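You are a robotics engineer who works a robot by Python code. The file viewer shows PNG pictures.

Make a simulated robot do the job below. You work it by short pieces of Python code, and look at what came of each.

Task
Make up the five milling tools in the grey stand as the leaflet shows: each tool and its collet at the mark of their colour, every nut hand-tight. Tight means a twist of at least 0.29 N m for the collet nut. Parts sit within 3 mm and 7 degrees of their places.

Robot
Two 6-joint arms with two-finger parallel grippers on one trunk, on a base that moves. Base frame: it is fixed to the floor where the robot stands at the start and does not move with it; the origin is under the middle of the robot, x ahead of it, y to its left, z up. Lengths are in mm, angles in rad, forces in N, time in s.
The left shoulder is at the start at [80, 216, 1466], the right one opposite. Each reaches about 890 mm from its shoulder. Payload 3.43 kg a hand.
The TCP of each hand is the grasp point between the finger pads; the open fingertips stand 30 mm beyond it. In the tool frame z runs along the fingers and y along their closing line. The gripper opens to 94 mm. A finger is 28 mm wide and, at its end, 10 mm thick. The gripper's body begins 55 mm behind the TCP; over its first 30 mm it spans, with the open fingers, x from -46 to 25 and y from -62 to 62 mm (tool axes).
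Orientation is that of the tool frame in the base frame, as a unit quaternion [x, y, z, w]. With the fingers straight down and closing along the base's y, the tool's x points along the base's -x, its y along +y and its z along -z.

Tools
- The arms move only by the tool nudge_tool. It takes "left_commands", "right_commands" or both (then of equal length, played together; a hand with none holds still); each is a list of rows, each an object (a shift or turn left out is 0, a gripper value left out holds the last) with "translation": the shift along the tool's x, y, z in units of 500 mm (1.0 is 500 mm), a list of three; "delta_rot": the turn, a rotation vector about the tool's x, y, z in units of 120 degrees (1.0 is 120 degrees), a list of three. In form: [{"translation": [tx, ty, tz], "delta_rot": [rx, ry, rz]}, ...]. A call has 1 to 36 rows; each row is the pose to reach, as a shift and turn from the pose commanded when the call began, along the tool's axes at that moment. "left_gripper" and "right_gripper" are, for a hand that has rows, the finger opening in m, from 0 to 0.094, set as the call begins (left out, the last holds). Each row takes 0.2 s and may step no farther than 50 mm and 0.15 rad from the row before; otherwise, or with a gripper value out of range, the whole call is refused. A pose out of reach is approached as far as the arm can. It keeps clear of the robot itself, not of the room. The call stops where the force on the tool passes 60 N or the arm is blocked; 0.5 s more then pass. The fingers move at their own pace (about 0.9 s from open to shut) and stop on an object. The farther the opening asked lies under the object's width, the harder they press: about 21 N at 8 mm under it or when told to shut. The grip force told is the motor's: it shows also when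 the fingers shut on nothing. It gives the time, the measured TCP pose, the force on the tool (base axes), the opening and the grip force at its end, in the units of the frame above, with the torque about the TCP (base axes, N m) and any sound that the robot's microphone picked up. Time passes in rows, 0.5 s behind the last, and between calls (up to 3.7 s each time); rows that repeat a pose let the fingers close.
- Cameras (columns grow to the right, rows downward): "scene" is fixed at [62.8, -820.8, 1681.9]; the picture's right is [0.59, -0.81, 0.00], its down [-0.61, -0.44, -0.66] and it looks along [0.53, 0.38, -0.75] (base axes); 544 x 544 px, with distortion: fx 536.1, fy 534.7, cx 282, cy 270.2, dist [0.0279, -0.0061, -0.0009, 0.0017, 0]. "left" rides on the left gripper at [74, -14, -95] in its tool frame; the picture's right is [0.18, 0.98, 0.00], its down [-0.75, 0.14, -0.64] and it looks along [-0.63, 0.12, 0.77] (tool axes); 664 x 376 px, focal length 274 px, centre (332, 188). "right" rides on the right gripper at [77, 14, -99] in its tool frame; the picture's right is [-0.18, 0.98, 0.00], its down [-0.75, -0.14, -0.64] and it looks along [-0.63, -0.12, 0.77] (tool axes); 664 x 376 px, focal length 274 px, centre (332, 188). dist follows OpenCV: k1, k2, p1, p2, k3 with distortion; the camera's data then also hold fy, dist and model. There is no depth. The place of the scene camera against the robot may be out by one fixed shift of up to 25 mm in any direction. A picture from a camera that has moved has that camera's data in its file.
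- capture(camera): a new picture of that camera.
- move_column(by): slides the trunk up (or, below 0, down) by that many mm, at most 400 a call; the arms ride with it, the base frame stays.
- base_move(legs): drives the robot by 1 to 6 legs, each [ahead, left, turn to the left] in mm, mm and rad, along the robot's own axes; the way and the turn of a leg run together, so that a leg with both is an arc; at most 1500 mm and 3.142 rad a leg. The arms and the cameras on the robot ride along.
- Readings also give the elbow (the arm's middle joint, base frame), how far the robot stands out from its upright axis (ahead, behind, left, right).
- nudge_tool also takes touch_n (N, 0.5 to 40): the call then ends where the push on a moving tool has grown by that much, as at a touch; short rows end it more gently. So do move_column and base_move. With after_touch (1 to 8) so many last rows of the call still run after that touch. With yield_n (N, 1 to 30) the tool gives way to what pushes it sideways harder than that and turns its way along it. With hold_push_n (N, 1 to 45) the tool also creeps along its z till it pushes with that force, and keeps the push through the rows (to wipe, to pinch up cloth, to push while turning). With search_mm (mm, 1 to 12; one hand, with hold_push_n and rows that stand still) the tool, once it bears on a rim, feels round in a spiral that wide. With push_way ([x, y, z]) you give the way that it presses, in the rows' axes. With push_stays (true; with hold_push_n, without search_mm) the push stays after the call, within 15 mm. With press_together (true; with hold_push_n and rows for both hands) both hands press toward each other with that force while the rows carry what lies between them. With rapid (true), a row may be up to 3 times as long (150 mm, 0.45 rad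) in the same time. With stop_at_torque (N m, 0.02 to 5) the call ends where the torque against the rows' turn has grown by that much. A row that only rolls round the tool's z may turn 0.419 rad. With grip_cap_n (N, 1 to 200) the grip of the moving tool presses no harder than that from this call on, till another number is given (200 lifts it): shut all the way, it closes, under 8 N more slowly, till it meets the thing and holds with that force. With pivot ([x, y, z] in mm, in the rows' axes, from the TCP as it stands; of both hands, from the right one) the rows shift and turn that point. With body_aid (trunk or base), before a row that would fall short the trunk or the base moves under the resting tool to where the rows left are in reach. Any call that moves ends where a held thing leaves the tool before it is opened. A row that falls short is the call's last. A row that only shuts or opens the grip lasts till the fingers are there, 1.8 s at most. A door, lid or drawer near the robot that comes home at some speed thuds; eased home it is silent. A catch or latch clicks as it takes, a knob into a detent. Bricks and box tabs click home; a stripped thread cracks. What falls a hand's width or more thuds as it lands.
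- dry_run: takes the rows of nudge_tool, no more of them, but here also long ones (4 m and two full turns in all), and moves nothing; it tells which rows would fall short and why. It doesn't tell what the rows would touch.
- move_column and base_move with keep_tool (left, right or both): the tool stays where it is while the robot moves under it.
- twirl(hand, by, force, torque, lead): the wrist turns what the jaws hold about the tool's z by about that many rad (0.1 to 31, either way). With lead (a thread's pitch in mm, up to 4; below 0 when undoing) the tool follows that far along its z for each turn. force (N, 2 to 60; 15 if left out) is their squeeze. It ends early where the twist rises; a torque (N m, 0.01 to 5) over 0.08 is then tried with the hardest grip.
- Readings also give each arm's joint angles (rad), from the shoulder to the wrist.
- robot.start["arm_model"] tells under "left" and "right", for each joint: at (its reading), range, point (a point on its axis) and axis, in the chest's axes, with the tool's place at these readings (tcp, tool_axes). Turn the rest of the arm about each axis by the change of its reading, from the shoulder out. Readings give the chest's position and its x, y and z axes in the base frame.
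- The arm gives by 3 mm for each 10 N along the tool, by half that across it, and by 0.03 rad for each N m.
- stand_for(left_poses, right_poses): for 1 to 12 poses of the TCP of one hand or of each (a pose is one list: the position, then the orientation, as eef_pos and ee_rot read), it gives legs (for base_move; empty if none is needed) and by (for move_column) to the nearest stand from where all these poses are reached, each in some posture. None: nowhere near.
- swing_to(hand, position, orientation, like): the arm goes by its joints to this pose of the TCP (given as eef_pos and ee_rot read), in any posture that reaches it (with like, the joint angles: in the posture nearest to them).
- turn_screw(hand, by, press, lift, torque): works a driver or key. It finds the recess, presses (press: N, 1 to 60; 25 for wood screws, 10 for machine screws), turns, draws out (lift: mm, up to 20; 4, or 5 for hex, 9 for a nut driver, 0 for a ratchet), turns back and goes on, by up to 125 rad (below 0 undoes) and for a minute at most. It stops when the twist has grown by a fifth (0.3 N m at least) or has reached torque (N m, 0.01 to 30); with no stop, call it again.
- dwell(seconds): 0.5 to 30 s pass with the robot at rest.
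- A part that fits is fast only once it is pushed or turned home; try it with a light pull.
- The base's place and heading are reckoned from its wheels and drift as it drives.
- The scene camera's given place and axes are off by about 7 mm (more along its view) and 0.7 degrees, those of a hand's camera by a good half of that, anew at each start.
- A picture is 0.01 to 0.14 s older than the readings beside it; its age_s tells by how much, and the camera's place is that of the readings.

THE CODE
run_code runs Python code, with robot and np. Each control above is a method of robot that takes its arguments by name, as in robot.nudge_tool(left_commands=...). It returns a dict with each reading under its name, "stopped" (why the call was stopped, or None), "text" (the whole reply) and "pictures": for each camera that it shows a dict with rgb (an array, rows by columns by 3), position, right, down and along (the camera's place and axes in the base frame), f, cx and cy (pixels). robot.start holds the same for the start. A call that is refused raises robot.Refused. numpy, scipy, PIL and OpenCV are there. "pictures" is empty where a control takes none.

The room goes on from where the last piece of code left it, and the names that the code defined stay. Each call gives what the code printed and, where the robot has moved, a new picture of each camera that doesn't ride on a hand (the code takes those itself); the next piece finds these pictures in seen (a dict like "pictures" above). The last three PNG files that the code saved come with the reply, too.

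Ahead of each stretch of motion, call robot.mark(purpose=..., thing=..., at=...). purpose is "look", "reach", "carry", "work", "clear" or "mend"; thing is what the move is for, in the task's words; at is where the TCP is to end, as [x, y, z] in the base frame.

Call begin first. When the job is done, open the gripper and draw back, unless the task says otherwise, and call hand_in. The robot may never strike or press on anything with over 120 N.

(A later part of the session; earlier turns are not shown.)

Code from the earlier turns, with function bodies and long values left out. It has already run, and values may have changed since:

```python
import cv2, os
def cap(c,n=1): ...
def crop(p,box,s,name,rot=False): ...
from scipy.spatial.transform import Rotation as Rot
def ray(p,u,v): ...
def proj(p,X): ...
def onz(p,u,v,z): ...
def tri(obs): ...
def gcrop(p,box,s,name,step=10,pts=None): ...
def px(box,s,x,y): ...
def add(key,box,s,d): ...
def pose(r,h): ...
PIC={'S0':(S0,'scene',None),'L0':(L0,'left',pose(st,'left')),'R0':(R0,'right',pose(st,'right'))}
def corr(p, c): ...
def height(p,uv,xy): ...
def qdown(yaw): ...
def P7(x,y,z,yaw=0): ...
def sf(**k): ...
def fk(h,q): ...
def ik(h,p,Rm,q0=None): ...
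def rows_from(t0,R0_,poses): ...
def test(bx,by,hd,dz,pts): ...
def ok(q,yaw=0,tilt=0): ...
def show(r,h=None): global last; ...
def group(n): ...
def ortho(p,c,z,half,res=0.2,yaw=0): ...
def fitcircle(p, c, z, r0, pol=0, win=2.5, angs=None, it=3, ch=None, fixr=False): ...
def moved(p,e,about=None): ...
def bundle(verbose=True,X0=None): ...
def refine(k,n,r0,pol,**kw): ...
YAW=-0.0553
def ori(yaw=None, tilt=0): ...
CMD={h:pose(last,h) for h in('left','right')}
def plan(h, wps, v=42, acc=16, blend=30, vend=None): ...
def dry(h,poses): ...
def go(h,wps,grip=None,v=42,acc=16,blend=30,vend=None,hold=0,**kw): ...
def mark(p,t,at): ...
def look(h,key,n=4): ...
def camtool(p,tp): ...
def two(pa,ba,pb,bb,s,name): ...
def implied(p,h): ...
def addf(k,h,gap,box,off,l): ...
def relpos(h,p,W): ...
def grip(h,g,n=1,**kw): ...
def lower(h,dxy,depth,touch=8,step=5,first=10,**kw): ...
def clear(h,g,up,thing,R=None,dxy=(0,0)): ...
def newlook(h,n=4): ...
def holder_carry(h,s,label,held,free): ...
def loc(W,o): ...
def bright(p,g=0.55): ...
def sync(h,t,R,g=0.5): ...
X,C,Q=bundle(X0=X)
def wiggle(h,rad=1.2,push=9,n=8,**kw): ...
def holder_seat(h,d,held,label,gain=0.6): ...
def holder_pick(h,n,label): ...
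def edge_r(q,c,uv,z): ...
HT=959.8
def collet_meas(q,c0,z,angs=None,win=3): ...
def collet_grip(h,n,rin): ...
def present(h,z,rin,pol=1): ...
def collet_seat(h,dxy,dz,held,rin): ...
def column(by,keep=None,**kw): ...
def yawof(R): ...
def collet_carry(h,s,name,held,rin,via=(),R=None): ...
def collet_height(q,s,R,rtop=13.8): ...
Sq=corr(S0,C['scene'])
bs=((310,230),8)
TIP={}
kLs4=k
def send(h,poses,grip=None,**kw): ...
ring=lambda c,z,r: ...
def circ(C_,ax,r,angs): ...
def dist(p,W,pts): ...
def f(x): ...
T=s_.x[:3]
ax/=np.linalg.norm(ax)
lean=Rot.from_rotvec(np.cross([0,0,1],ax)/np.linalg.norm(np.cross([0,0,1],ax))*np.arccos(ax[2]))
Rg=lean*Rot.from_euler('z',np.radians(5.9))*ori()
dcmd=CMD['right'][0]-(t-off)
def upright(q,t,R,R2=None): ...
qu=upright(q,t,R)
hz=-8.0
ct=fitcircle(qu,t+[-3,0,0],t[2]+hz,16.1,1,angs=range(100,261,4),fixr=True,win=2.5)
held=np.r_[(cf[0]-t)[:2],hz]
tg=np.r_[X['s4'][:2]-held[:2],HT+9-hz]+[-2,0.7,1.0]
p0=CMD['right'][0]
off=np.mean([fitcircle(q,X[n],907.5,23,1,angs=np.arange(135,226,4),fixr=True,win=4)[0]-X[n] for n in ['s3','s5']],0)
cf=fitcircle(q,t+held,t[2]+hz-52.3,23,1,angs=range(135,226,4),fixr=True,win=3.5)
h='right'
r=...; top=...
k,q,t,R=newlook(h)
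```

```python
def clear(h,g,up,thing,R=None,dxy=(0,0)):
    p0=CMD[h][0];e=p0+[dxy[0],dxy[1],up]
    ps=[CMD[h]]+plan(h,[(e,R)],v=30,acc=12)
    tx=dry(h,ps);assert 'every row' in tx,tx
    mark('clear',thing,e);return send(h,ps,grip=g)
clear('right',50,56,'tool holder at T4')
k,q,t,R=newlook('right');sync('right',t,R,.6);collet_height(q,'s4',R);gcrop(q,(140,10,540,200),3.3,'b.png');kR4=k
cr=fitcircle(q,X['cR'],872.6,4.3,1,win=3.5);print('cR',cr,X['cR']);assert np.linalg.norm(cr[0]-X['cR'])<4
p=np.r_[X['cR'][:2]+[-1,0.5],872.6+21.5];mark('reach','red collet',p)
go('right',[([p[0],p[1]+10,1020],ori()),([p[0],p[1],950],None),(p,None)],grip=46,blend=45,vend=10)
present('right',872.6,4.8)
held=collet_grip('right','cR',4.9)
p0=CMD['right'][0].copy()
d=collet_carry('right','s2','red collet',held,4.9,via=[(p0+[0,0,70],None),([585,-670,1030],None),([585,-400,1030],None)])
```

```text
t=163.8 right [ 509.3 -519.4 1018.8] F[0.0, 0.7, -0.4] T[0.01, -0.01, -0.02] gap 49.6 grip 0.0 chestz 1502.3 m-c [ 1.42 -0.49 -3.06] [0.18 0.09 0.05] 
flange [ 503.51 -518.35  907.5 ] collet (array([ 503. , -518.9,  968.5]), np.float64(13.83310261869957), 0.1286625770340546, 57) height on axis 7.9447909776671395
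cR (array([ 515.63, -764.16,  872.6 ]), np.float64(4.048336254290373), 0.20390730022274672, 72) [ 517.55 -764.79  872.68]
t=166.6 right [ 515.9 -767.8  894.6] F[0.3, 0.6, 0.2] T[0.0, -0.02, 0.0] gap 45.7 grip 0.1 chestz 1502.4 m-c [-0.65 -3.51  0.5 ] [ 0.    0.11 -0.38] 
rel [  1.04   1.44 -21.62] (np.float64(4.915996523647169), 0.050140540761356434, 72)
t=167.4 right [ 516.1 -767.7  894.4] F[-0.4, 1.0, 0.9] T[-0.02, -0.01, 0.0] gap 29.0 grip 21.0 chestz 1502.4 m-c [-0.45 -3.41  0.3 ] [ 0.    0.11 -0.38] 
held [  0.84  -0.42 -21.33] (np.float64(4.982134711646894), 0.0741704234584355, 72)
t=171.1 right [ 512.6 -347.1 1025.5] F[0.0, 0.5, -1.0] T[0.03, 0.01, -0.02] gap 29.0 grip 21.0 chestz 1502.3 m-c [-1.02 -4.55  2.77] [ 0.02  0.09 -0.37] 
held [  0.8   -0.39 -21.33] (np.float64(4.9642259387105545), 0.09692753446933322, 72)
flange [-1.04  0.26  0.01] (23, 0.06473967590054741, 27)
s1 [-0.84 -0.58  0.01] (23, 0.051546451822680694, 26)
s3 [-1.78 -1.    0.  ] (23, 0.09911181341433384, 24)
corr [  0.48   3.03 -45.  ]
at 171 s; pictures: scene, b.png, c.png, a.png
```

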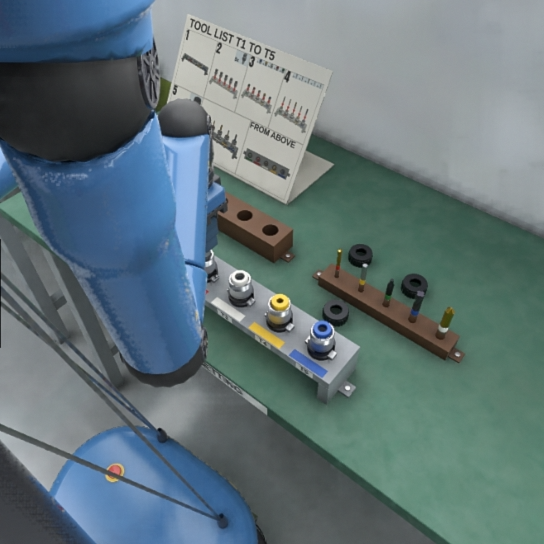

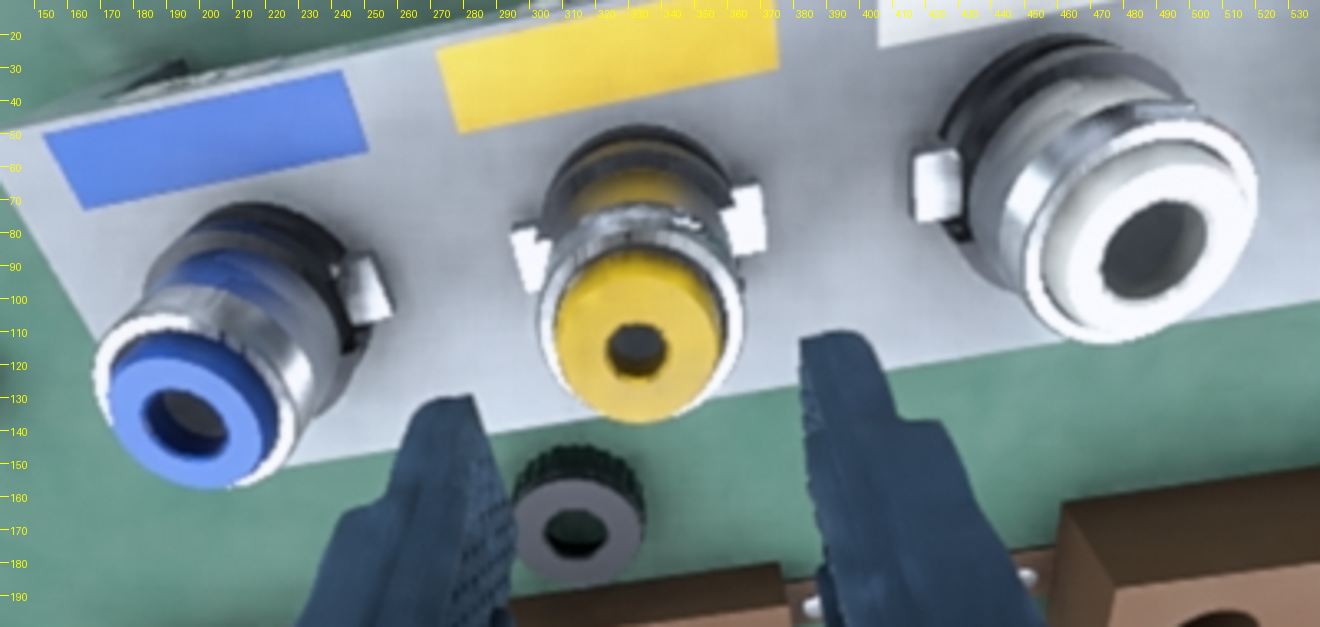

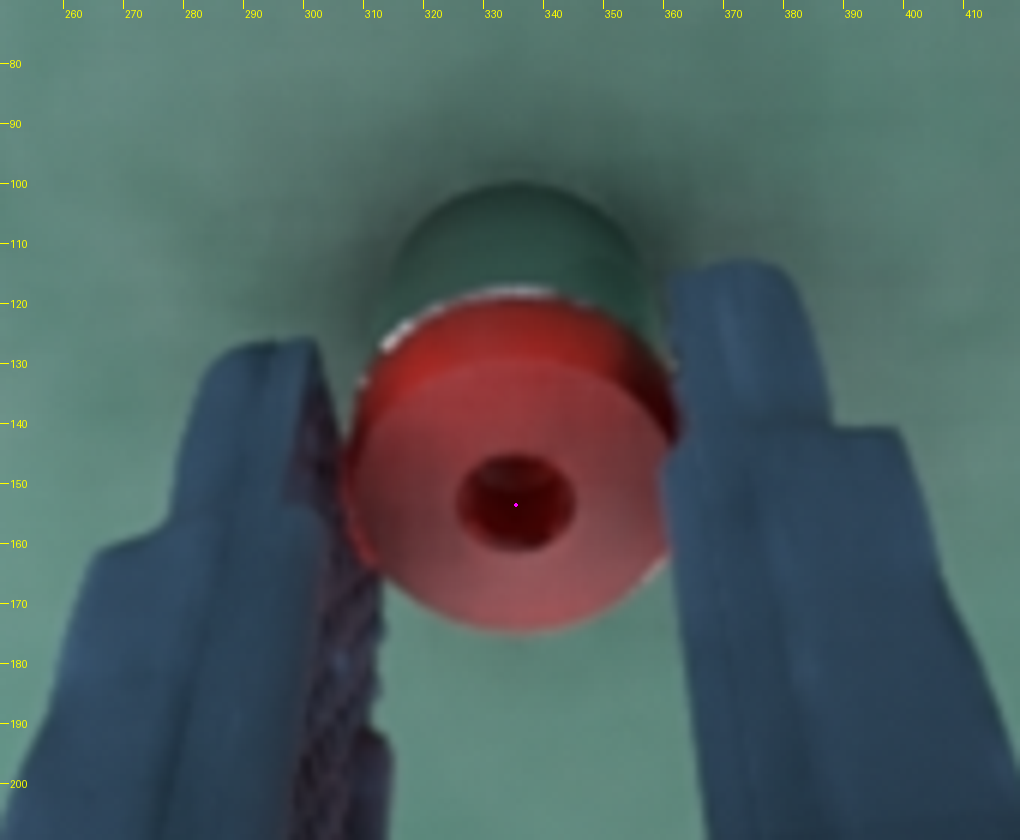

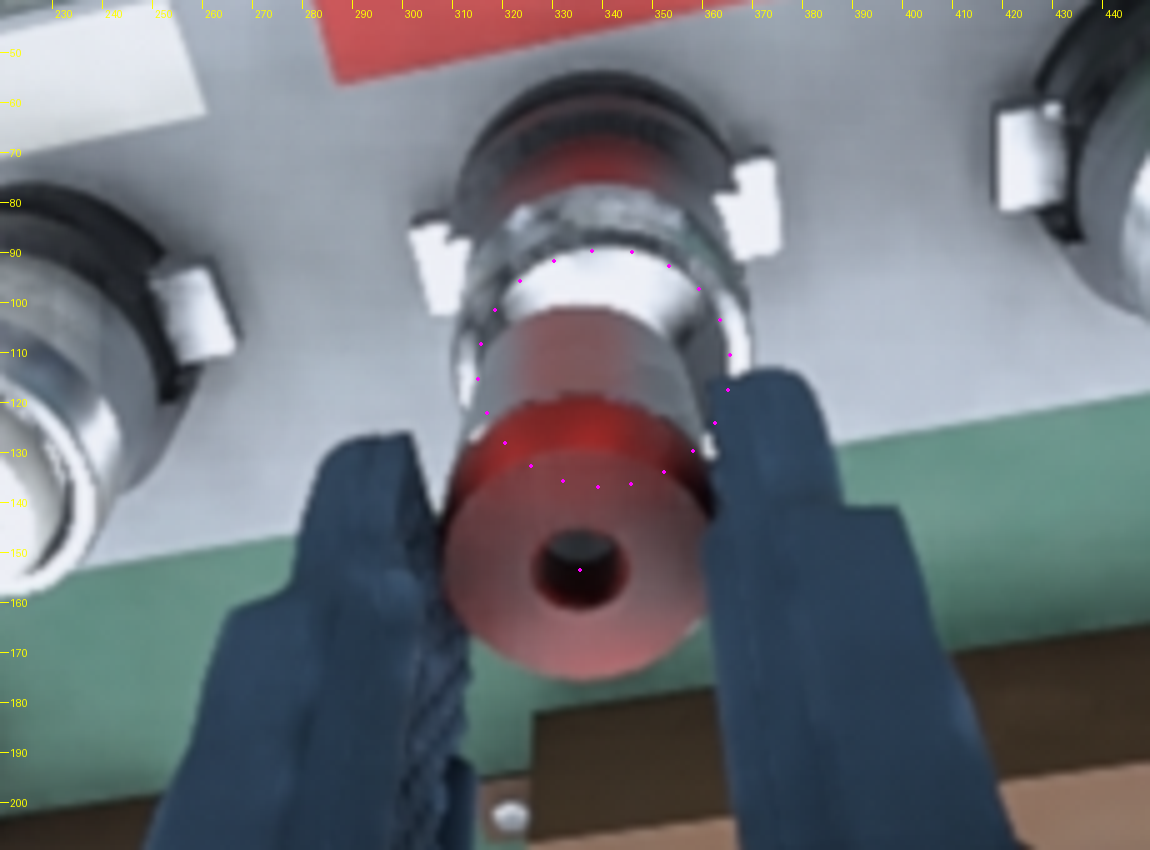

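```python
up=collet_seat('right',(0.2,2.6),d[2],held,4.95);assert up<15
clear('right',40,30,'red collet')
k,q,t,R=newlook('right');sync('right',t,R,.7);collet_height(q,'s2',R);gcrop(q,(0,0,664,376),2,'b.png',50);kR2=k
s=cap('scene',4);gcrop(s,(300,230,480,430),5,'c.png',pts=proj(Sq,np.array([TIP[n] for n in TIP])))
```

```text
t=173.4 right [ 513.9 -341.6  991.2] F[1.0, -0.8, -1.6] T[-0.02, 0.0, -0.02] gap 29.0 grip 20.7 chestz 1502.2 m-c [ 0.52 -0.81  0.  ] [-0.09  0.06 -0.04] stopped in row 9 (right hand): the force on the tool changed by as much as was asked; the commanded pose now lies on the row's line, as far along as the tool got
collet top above holder 10.065189189135253 11.050992765465026
held [  0.82  -0.43 -21.33] (np.float64(5.007958471987494), 0.09612012923173552, 70)
t=175.1 right [ 513.7 -341.7 1022.1] F[0.1, 0.0, 0.0] T[-0.02, 0.04, 0.0] gap 40.2 grip 0.0 chestz 1502.3 m-c [-0.11 -0.96  0.6 ] [-0.06 -0.05  0.34] 
flange [ 515.88 -342.2   907.5 ] collet (array([ 515.22, -342.68,  968.5 ]), np.float64(13.884509384575683), 0.09436120673375292, 67) height on axis 7.6986176230424235
at 175 s; pictures: scene, a.png, b.png, c.png
```

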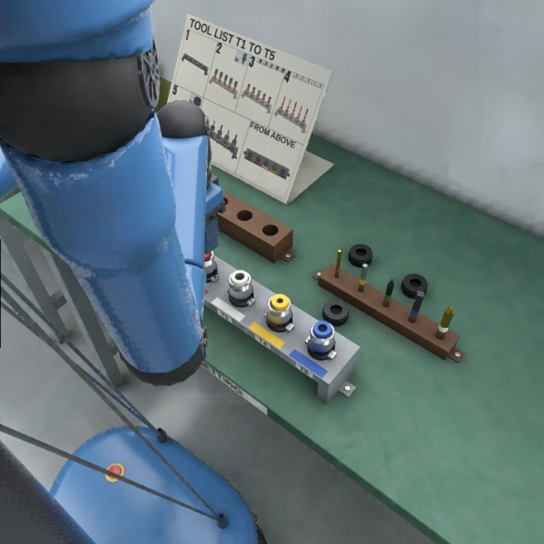

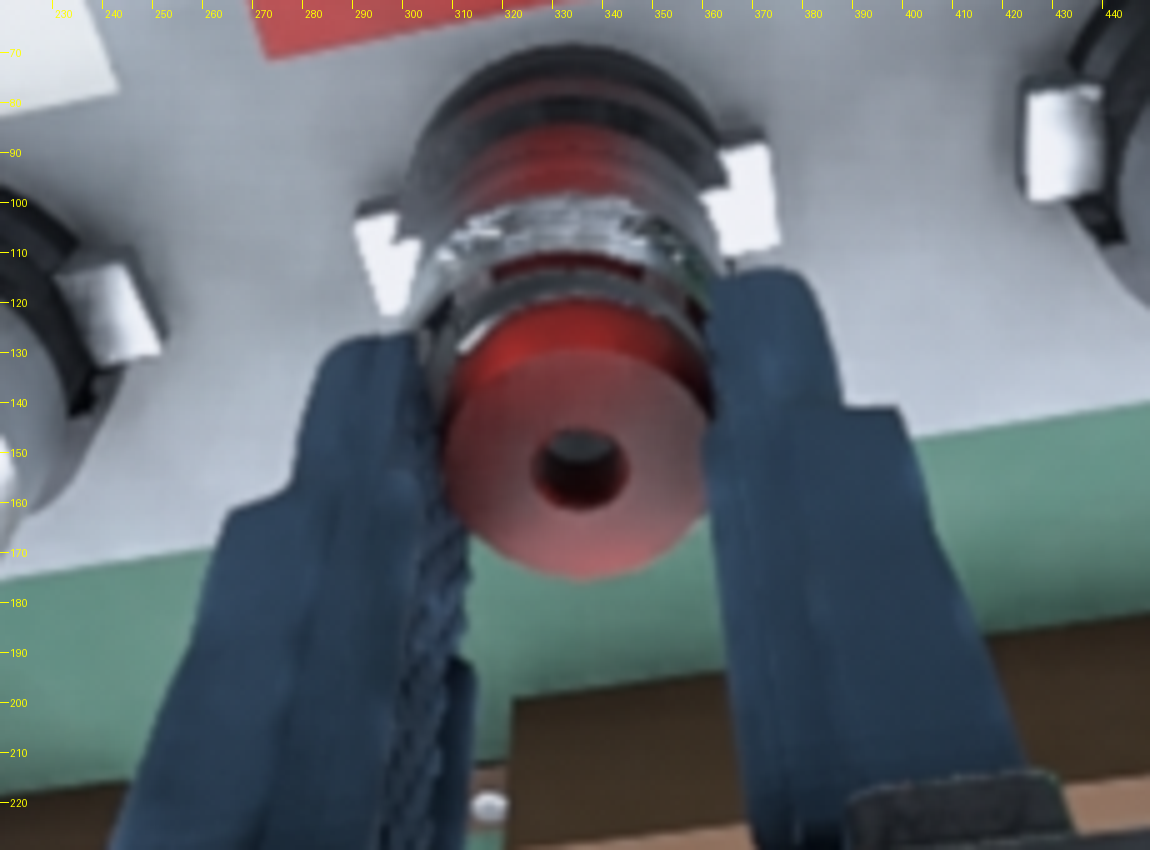

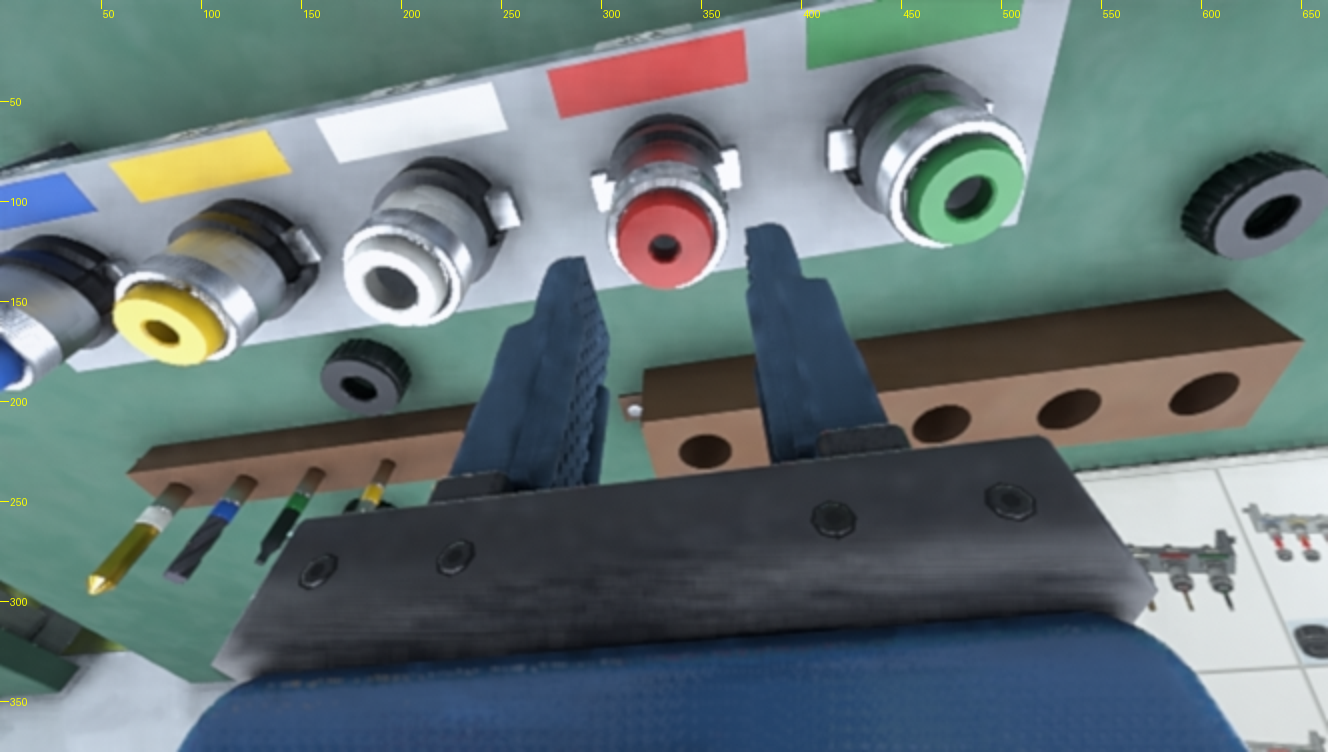

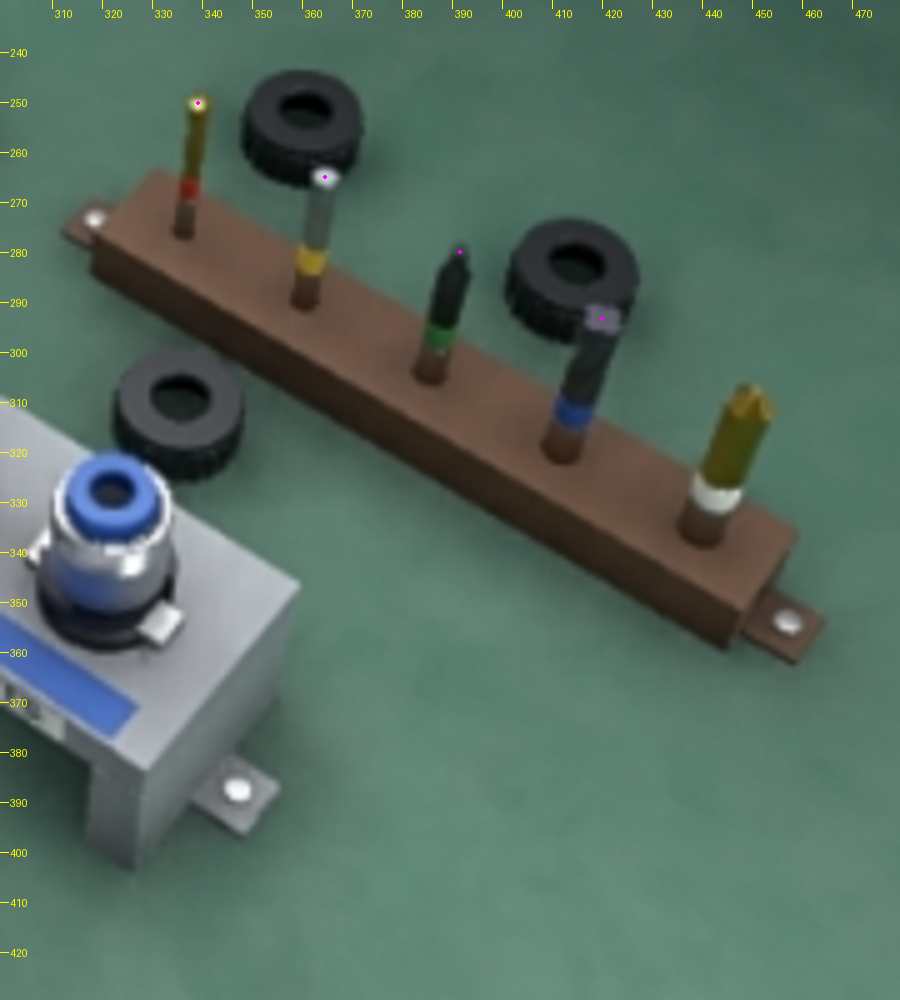

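```python
TIP['W'],e=tri([(corr(PIC[kLs4][0],C['left']),*px((0,0),2,130,541)),(Sq,*px(*bs,1124,632))]);print('W tip',TIP['W'],e)
def chk(h,p,R):
    tx=dry(h,plan(h,[(p,R)],v=150,acc=150));return 'ok' if 'every row' in tx else tx[28:150]
for s in ['s1','s2','s3','s4','s5']:
    for z,tl in [(1058,8),(1005,8),(1075,10),(1085,12),(1035,0),(975,0)]:
        print(s,z,tl,chk('right',np.r_[X[s][:2],z],ori(tilt=np.radians(tl))))
for n in 'RYGBW': print(n,chk('right',np.r_[TIP[n][:2],915],ori(tilt=np.radians(8))))
```

```text
W tip [ 669.84 -752.5   946.98] [np.float64(0.35631347052980944), np.float64(0.35631347052972356)]
s1 1058 8 ok
s1 1005 8 ok
s1 1075 10 ok
s1 1085 12 ok
s1 1035 0 ok
s1 975 0 ok
s2 1058 8 ok
s2 1005 8 ok
s2 1075 10 ok
s2 1085 12 ok
s2 1035 0 ok
s2 975 0 ok
s3 1058 8 ok
s3 1005 8 ok
s3 1075 10 ok
s3 1085 12 ok
s3 1035 0 ok
s3 975 0 ok
s4 1058 8 ok
s4 1005 8 ok
s4 1075 10 ok
s4 1085 12 ok
s4 1035 0 ok
s4 975 0 ok
s5 1058 8 ok
s5 1005 8 ok
s5 1075 10 ok
s5 1085 12 ok
s5 1035 0 ok
s5 975 0 ok
R ok
Y ok
G ok
B ok
W ok
at 175 s; pictures: scene
```

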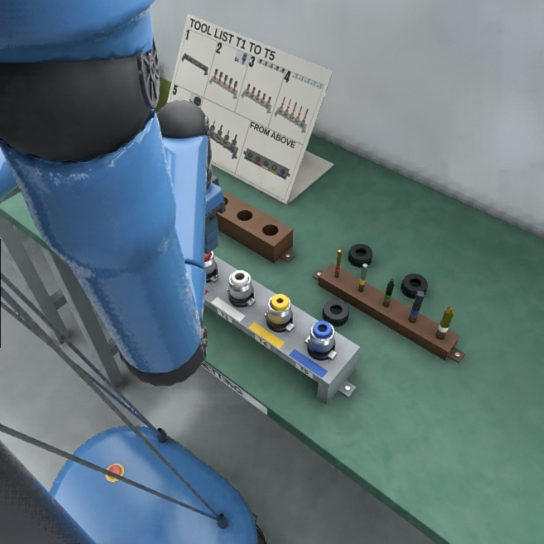

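```python
RT=ori(tilt=np.radians(8))
TOOL={'R':np.array([683.9,-528.9]),'Y':np.array([680.7,-585.0]),'G':np.array([677.4,-641.1]),'B':np.array([674.1,-697.0]),'W':np.array([670.6,-753.0])}
RAD=dict(R=3,Y=4,G=5,B=6,W=7);NAME=dict(R='red',Y='yellow',G='green',B='blue',W='white');POS=dict(G='s1',R='s2',W='s3',Y='s4',B='s5')
def tool_reach(n,via=()):
    p=np.r_[TOOL[n],918];mark('reach',NAME[n]+' milling tool',p)
    go('right',list(via)+[([p[0]-3,p[1],1010],RT),(p,None)],grip=2*RAD[n]+24,blend=32,vend=11)
    k,q,t,R=newlook('right');sync('right',t,R,.5)
    gcrop(bright(q,.7),(280,70,390,230),7,'a.png',pts=proj(q,ring(TOOL[n],867,RAD[n]+.7)));return k,q,t,R
k,q,t,R=tool_reach('G',via=[([600,-480,1025],None)]);print(t)
gcrop(q,(0,0,664,376),2,'b.png',50)
```

```text
t=178.2 right [ 677.6 -639.8  919. ] F[0.6, 0.6, -0.3] T[-0.04, 0.04, -0.03] gap 34.2 grip 0.1 chestz 1502.4 m-c [0.2 1.3 1. ] [ 0.24  0.08 -0.26] 
[ 676.27 -638.17  919.58]
at 178 s; pictures: scene, a.png, b.png
```

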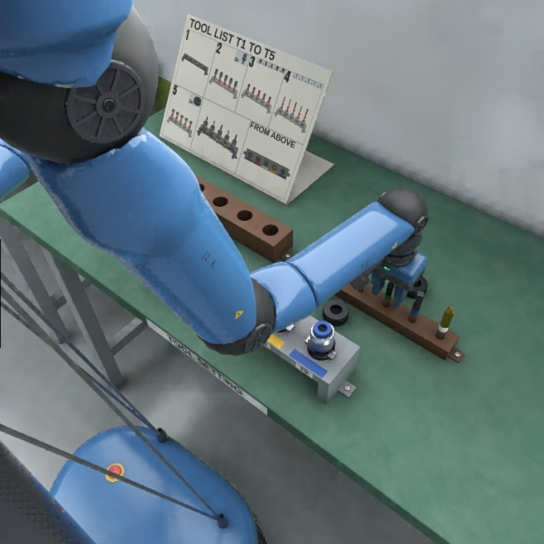

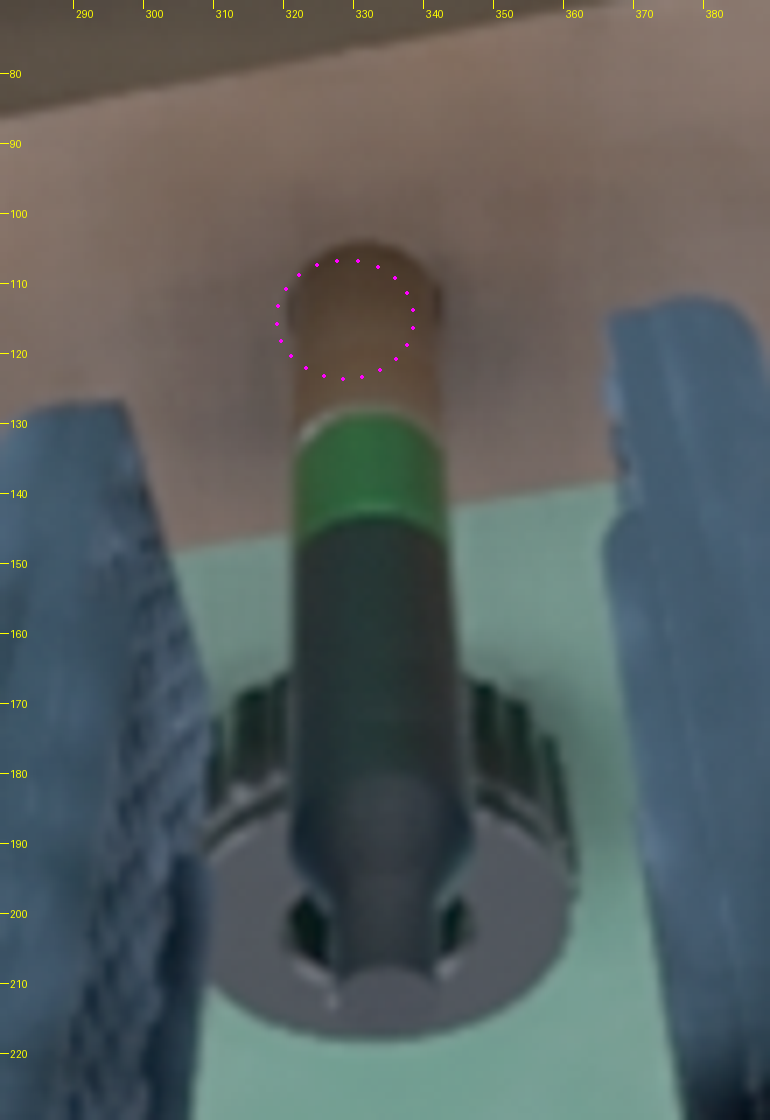

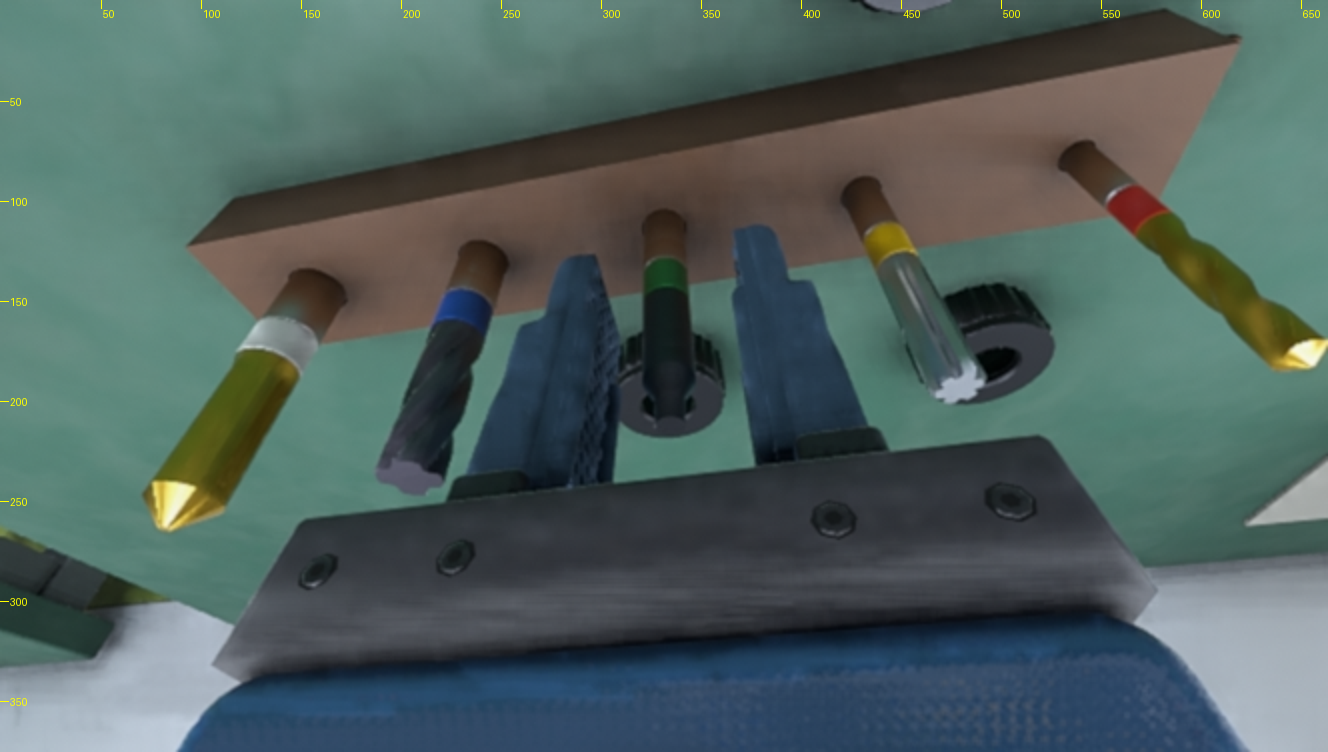

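```python
def rackhole(q,n,c0=None,r0=None):
    c0=TOOL[n] if c0 is None else c0
    az=np.degrees(np.arctan2(*(q['position'][:2]-c0[:2])[::-1]))
    return fitcircle(q,c0,867,RAD[n]+1.3 if r0 is None else r0,1,angs=az+np.arange(-85,86,5),win=3.2,it=4)
for n in 'RYGBW': c=rackhole(q,n);print(n,c[0][:2]-TOOL[n],c[1:])
c=rackhole(q,'G');rel=c[0]-t;print('rel',rel)
def tool_grip(n,rel):
    p0=CMD['right'][0];e=p0+[0,rel[1]+0.35,0]
    r=send('right',[(e,RT),(e,RT)],grip=0)
    assert abs(r['right_finger_gap']-2*RAD[n])<4
    k,q,t,R=newlook('right');sync('right',t,R,.4)
    c=rackhole(q,n);print('held',c[0]-t,c[1:])
    gcrop(bright(q,.7),(280,70,390,230),7,'a.png',pts=proj(q,ring(c[0],867,c[1])));return k,q,t,R,c[0]-t
k,q,t,R,held=tool_grip('G',rel);kGrip=k
```

```text
R [-0.31  0.6 ] (np.float64(4.46957344082228), 0.014195899642444054, 35)
Y [-0.33  1.2 ] (np.float64(5.554098318597025), 0.00903133854027427, 35)
G [-0.33  1.73] (np.float64(6.537632141180002), 0.09559833426073094, 35)
B [-0.46  2.15] (np.float64(7.398494334372571), 0.09141352148886561, 35)
W [-0.19  2.63] (np.float64(8.473029467063903), 0.08696020785887448, 35)
rel [  0.8   -1.2  -52.58]
t=179.0 right [ 676.6 -641.9  918.7] F[-0.7, -0.6, 0.5] T[-0.03, 0.0, 0.0] gap 11.2 grip 20.6 chestz 1502.3 m-c [-0.24 -1.41 -0.09] [ 0.13  0.08 -0.27] 
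held [  1.33  -0.19 -52.71] (np.float64(6.5753835280687305), 0.02299626338643357, 35)
at 179 s; pictures: scene, a.png
```

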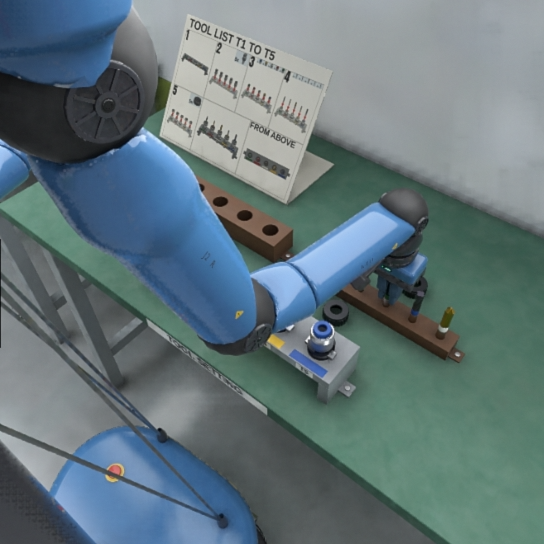

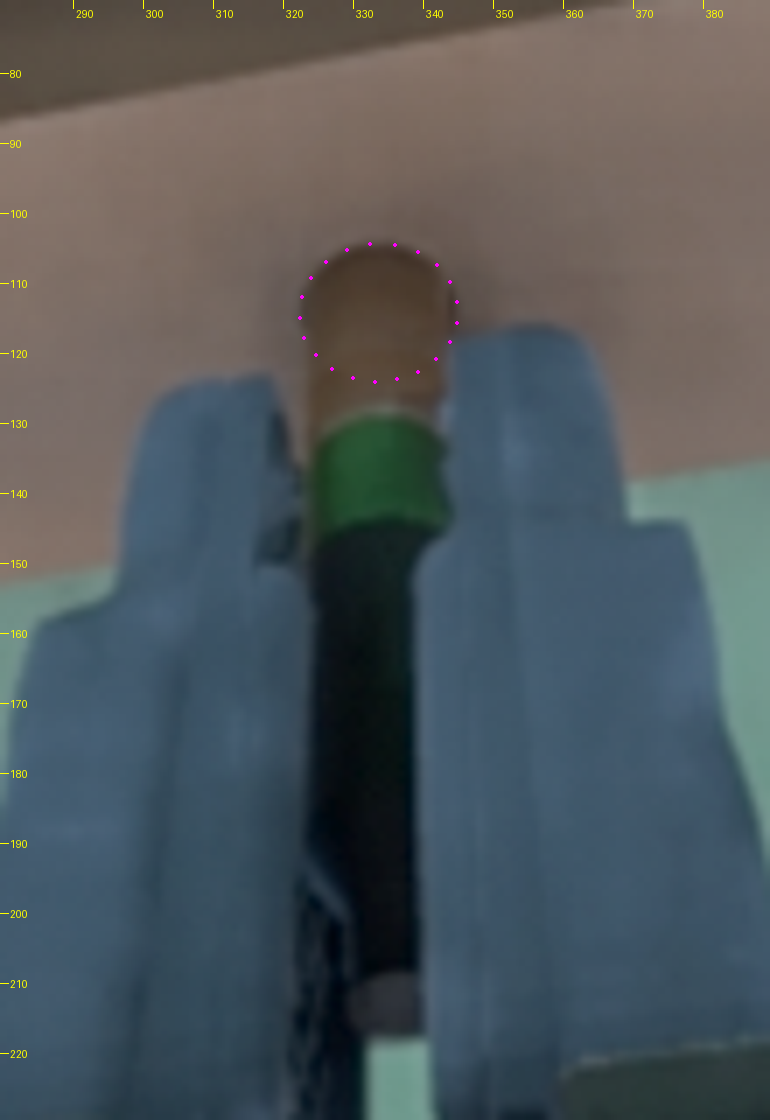

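```python
CT=968.0 # collet top
RCH=dict(R=5.0,Y=6.07,G=7.1,B=8.07,W=9.0)
def tool_carry(n,held,length=27,gap=7):
    s=POS[n];p0=CMD['right'][0].copy();zb=held[2]-length
    e=np.array([X[s][0]-held[0],X[s][1]-held[1],CT+gap-zb]);mark('carry',NAME[n]+' milling tool',e-[0,0,gap+35])
    via=[(p0+[0,0,75],None),([620,p0[1]*.6+.4*e[1],e[2]+4],None),([e[0]+45,e[1]*.9+.1*p0[1],e[2]+4],None)]
    go('right',via+[(e,RT)],blend=36,hold=1,acc=13)
    k,q,t,R=newlook('right',6);sync('right',t,R,.4)
    gcrop(bright(q,.7),(290,60,380,170),10,'a.png');return k,q,t,R
k,q,t,R=tool_carry('G',held);print(t)
s=cap('scene',6);gcrop(bright(s,.7),(130,170,230,280),9,'b.png')
```

```text
t=182.5 right [ 516.3 -259.5 1051.1] F[0.3, 1.0, 0.0] T[0.0, -0.01, -0.01] gap 11.2 grip 21.2 chestz 1502.4 m-c [-1.83 -4.57 -3.61] [-0.02 -0.03  0.18] 
[ 517.54 -257.69 1050.59]
at 183 s; pictures: scene, a.png, b.png
```

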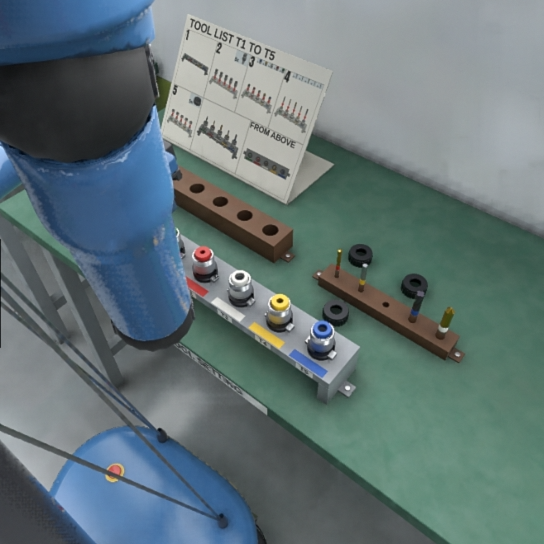

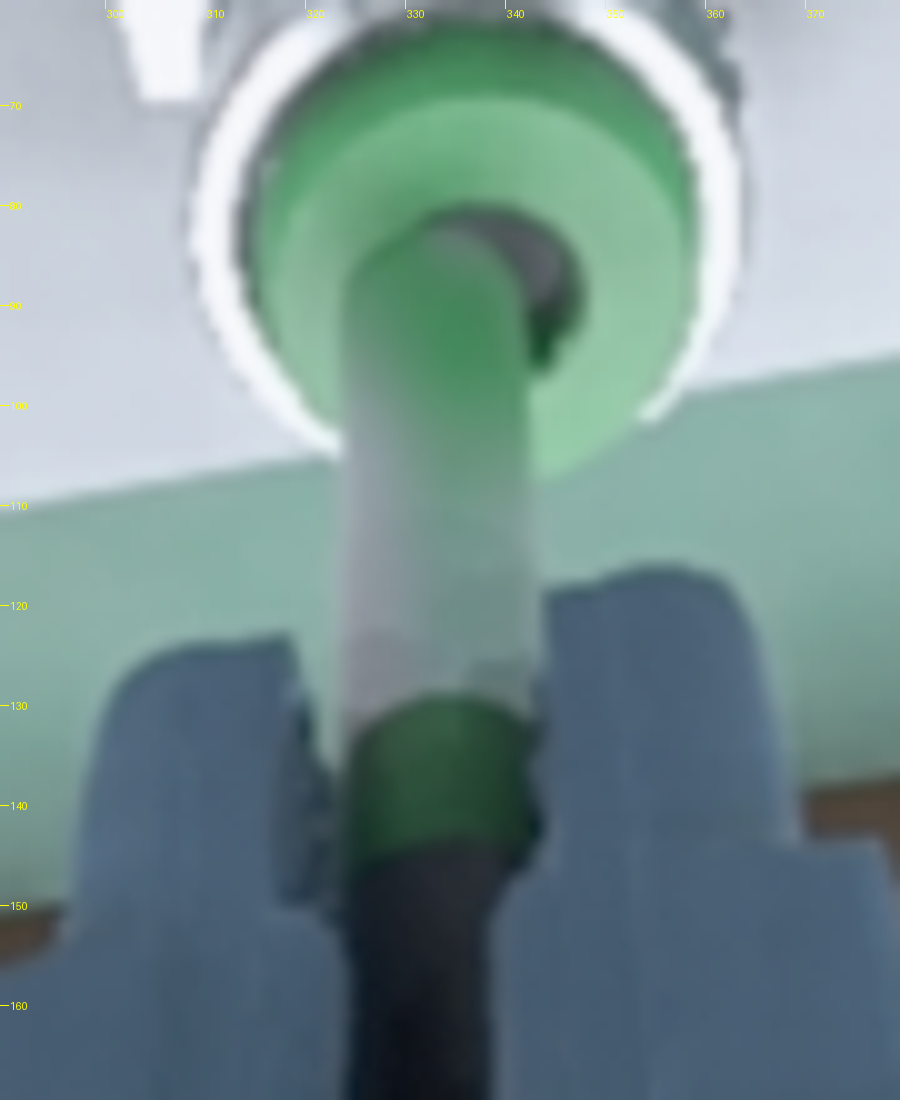

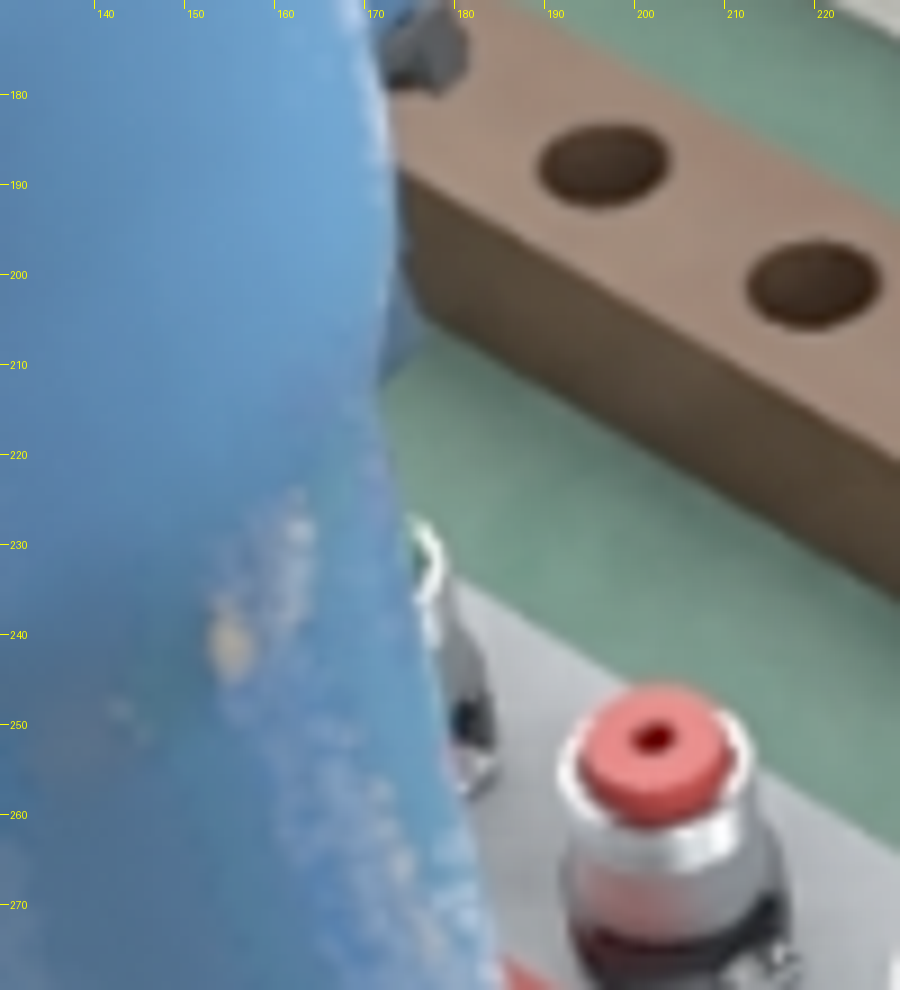

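```python
def tool_aim(n,q,t,held):
    s=POS[n];c0=X[s][:2]
    az=np.degrees(np.arctan2(*(q['position'][:2]-c0)[::-1]))
    cf=fitcircle(q,c0,907.5,23,1,angs=np.arange(-40,41,3)+az,fixr=True,win=4)
    co=fitcircle(q,cf[0],CT,13.85,0,angs=az+np.arange(-110,111,4),win=1.8,fixr=True)
    print('flange',cf[0]-X[s],cf[2:],'collet',co[0][:2]-cf[0][:2],co[2:])
    ax_=t[:2]+held[:2];d=co[0][:2]-ax_;print('corr',d)
    gcrop(bright(q,.7),(290,45,380,150),10,'a.png',pts=proj(q,np.vstack([ring(co[0],CT,13.85),ring(co[0],CT,RCH[n]),ring(ax_,t[2]+held[2]-24,RAD[n]+.7)])))
    return d
d=tool_aim('G',q,t,held)
ax_=t[:2]+held[:2]
for r_ in (5,5.75):
    o,dd=ray(q,333,82);tt=(np.linalg.norm(ax_-o[:2])-r_)/np.linalg.norm(dd[:2]);zb=(o+tt*dd)[2];print(r_,'bottom z',zb,'below rack top',t[2]+held[2]-zb,'above collet',zb-CT)
```

```text
flange [ 1.62 -0.89  0.01] (0.054255081138386174, 27) collet [-0.46  0.83] (0.08230044132158465, 50)
corr [1.76 2.71]
5 bottom z 968.9845997244175 below rack top 28.900764554575062 above collet 0.9845997244175351
5.75 bottom z 970.4657347679274 below rack top 27.41962951106518 above collet 2.4657347679274153
at 183 s; pictures: a.png
```

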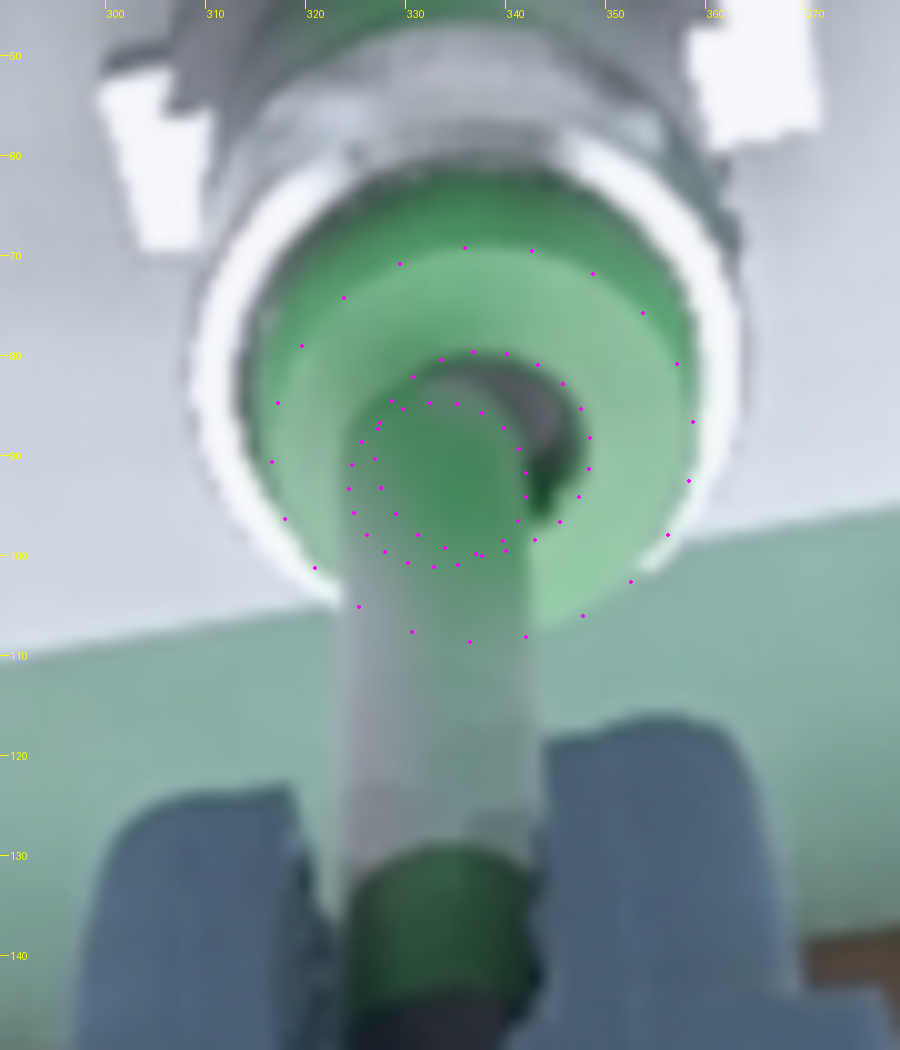

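```python
def tool_insert(n,d,held,depth,touch=6):
    p0,R=CMD['right'];e=p0+[d[0],d[1],0]
    zs=[0,1.5,4,7.5]+list(np.linspace(12,depth,int(np.ceil((depth-12)/5))+1))
    r=send('right',[(e-[0,0,z],RT) for z in zs],touch_n=touch)
    k,q,t,R=newlook('right');sync('right',t,R,.3)
    ins=CT-(0.5*(t[2]+pose(r,'right')[0][2])+held[2]-27.5);print('inserted',ins)
    gcrop(bright(q,.7),(280,50,390,190),8,'a.png');return ins
ins=tool_insert('G',(1.5,2.9),held,45)
```

```text
t=185.6 right [ 516.7 -255.3 1012.5] F[0.1, -1.5, 1.7] T[-0.1, 0.0, 0.0] gap 11.2 grip 20.6 chestz 1502.3 m-c [-2.7  -2.16  0.  ] [-0.15  0.09  0.4 ] stopped in row 12 (right hand): the force on the tool changed by as much as was asked; the commanded pose now lies on the row's line, as far along as the tool got
inserted 35.495635122205044
at 186 s; pictures: scene, a.png
```

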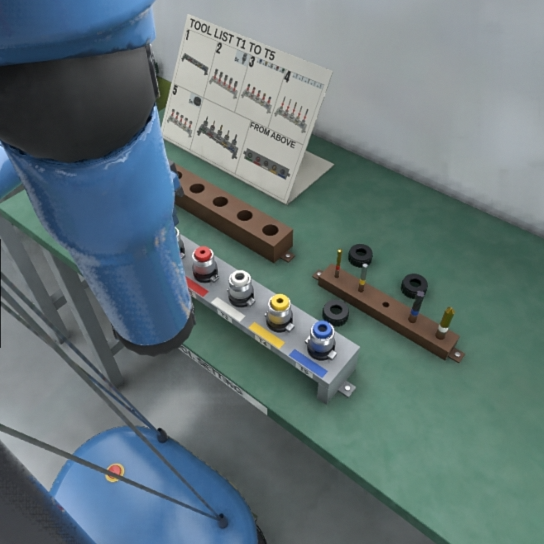

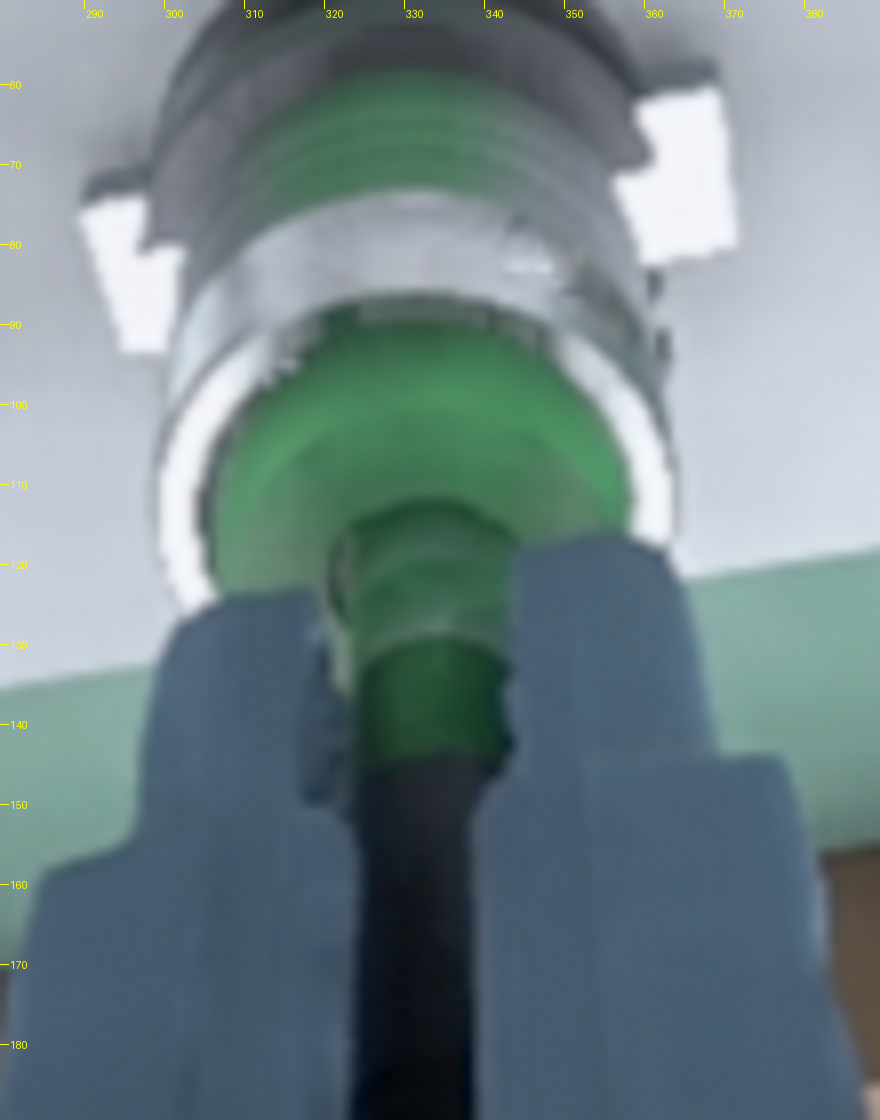

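```python
FW=Rot.from_euler('z',YAW).apply([1,0,0])[:2]
def tool_clear(n,g):
    clear('right',g,16,NAME[n]+' milling tool',dxy=42*FW)
    k,q,t,R=newlook('right');sync('right',t,R,.6);gcrop(q,(200,0,460,200),4,'b.png')
tool_clear('G',32)
def tool_pick(n,via=()):
    k,q,t,R=tool_reach(n,via)
    c=rackhole(q,n);rel=c[0]-t;print('rel',rel,c[1:]);assert abs(rel[0])<5 and abs(rel[1])<5 and abs(c[1]-RAD[n]-.5)<.6
    k,q,t,R,held=tool_grip(n,rel);os.replace('a.png','c.png');return held
RAD=dict(R=4,Y=5,G=6,B=7,W=8)
def rackhole(q,n):
    az=np.degrees(np.arctan2(*(q['position'][:2]-TOOL[n])[::-1]))
    return fitcircle(q,TOOL[n],867,RAD[n]+.5,1,angs=az+np.arange(-85,86,5),win=3.2,it=4)
held=tool_pick('R')
k,q,t,R=tool_carry('R',held,27.5,8);d=tool_aim('R',q,t,held);print('gap',t[2]+held[2]-27.5-CT)
```

```text
t=187.3 right [ 561.1 -257.6 1029.2] F[-0.1, -0.3, -0.1] T[0.03, -0.02, 0.02] gap 32.2 grip 0.1 chestz 1502.3 m-c [ 0.29 -2.21  0.57] [-0.08  0.04  0.35] 
t=190.2 right [ 681.6 -529.5  916.2] F[0.7, -0.3, 0.0] T[-0.01, 0.04, -0.01] gap 32.2 grip 0.1 chestz 1502.4 m-c [-2.3 -0.6 -1.8] [ 0.35 -0.04 -0.25] 
rel [  2.36  -0.9  -49.16] (np.float64(4.6490928334922526), 0.09419441802452422, 35)
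t=190.9 right [ 680.7 -529.8  918. ] F[-0.4, -0.3, 0.6] T[-0.02, 0.01, 0.02] gap 7.2 grip 20.9 chestz 1502.4 m-c [-2.16 -0.65  0.92] [ 0.36  0.07 -0.25] 
held [  2.01  -0.17 -49.31] (np.float64(4.4585693701977345), 0.07919078043273231, 35)
t=193.5 right [ 511.5 -346.  1051.1] F[0.2, -0.1, -0.6] T[-0.01, 0.01, 0.0] gap 7.2 grip 20.6 chestz 1502.4 m-c [-0.95 -3.2  -1.71] [-0.1  -0.26 -0.4 ] 
flange [-0.17  0.52  0.01] (0.056709614026221544, 27) collet [-0.53 -0.63] (0.08895480038732373, 50)
corr [-0.36  1.81]
gap 6.74147837128362
at 193 s; pictures: scene, b.png, c.png, a.png
```

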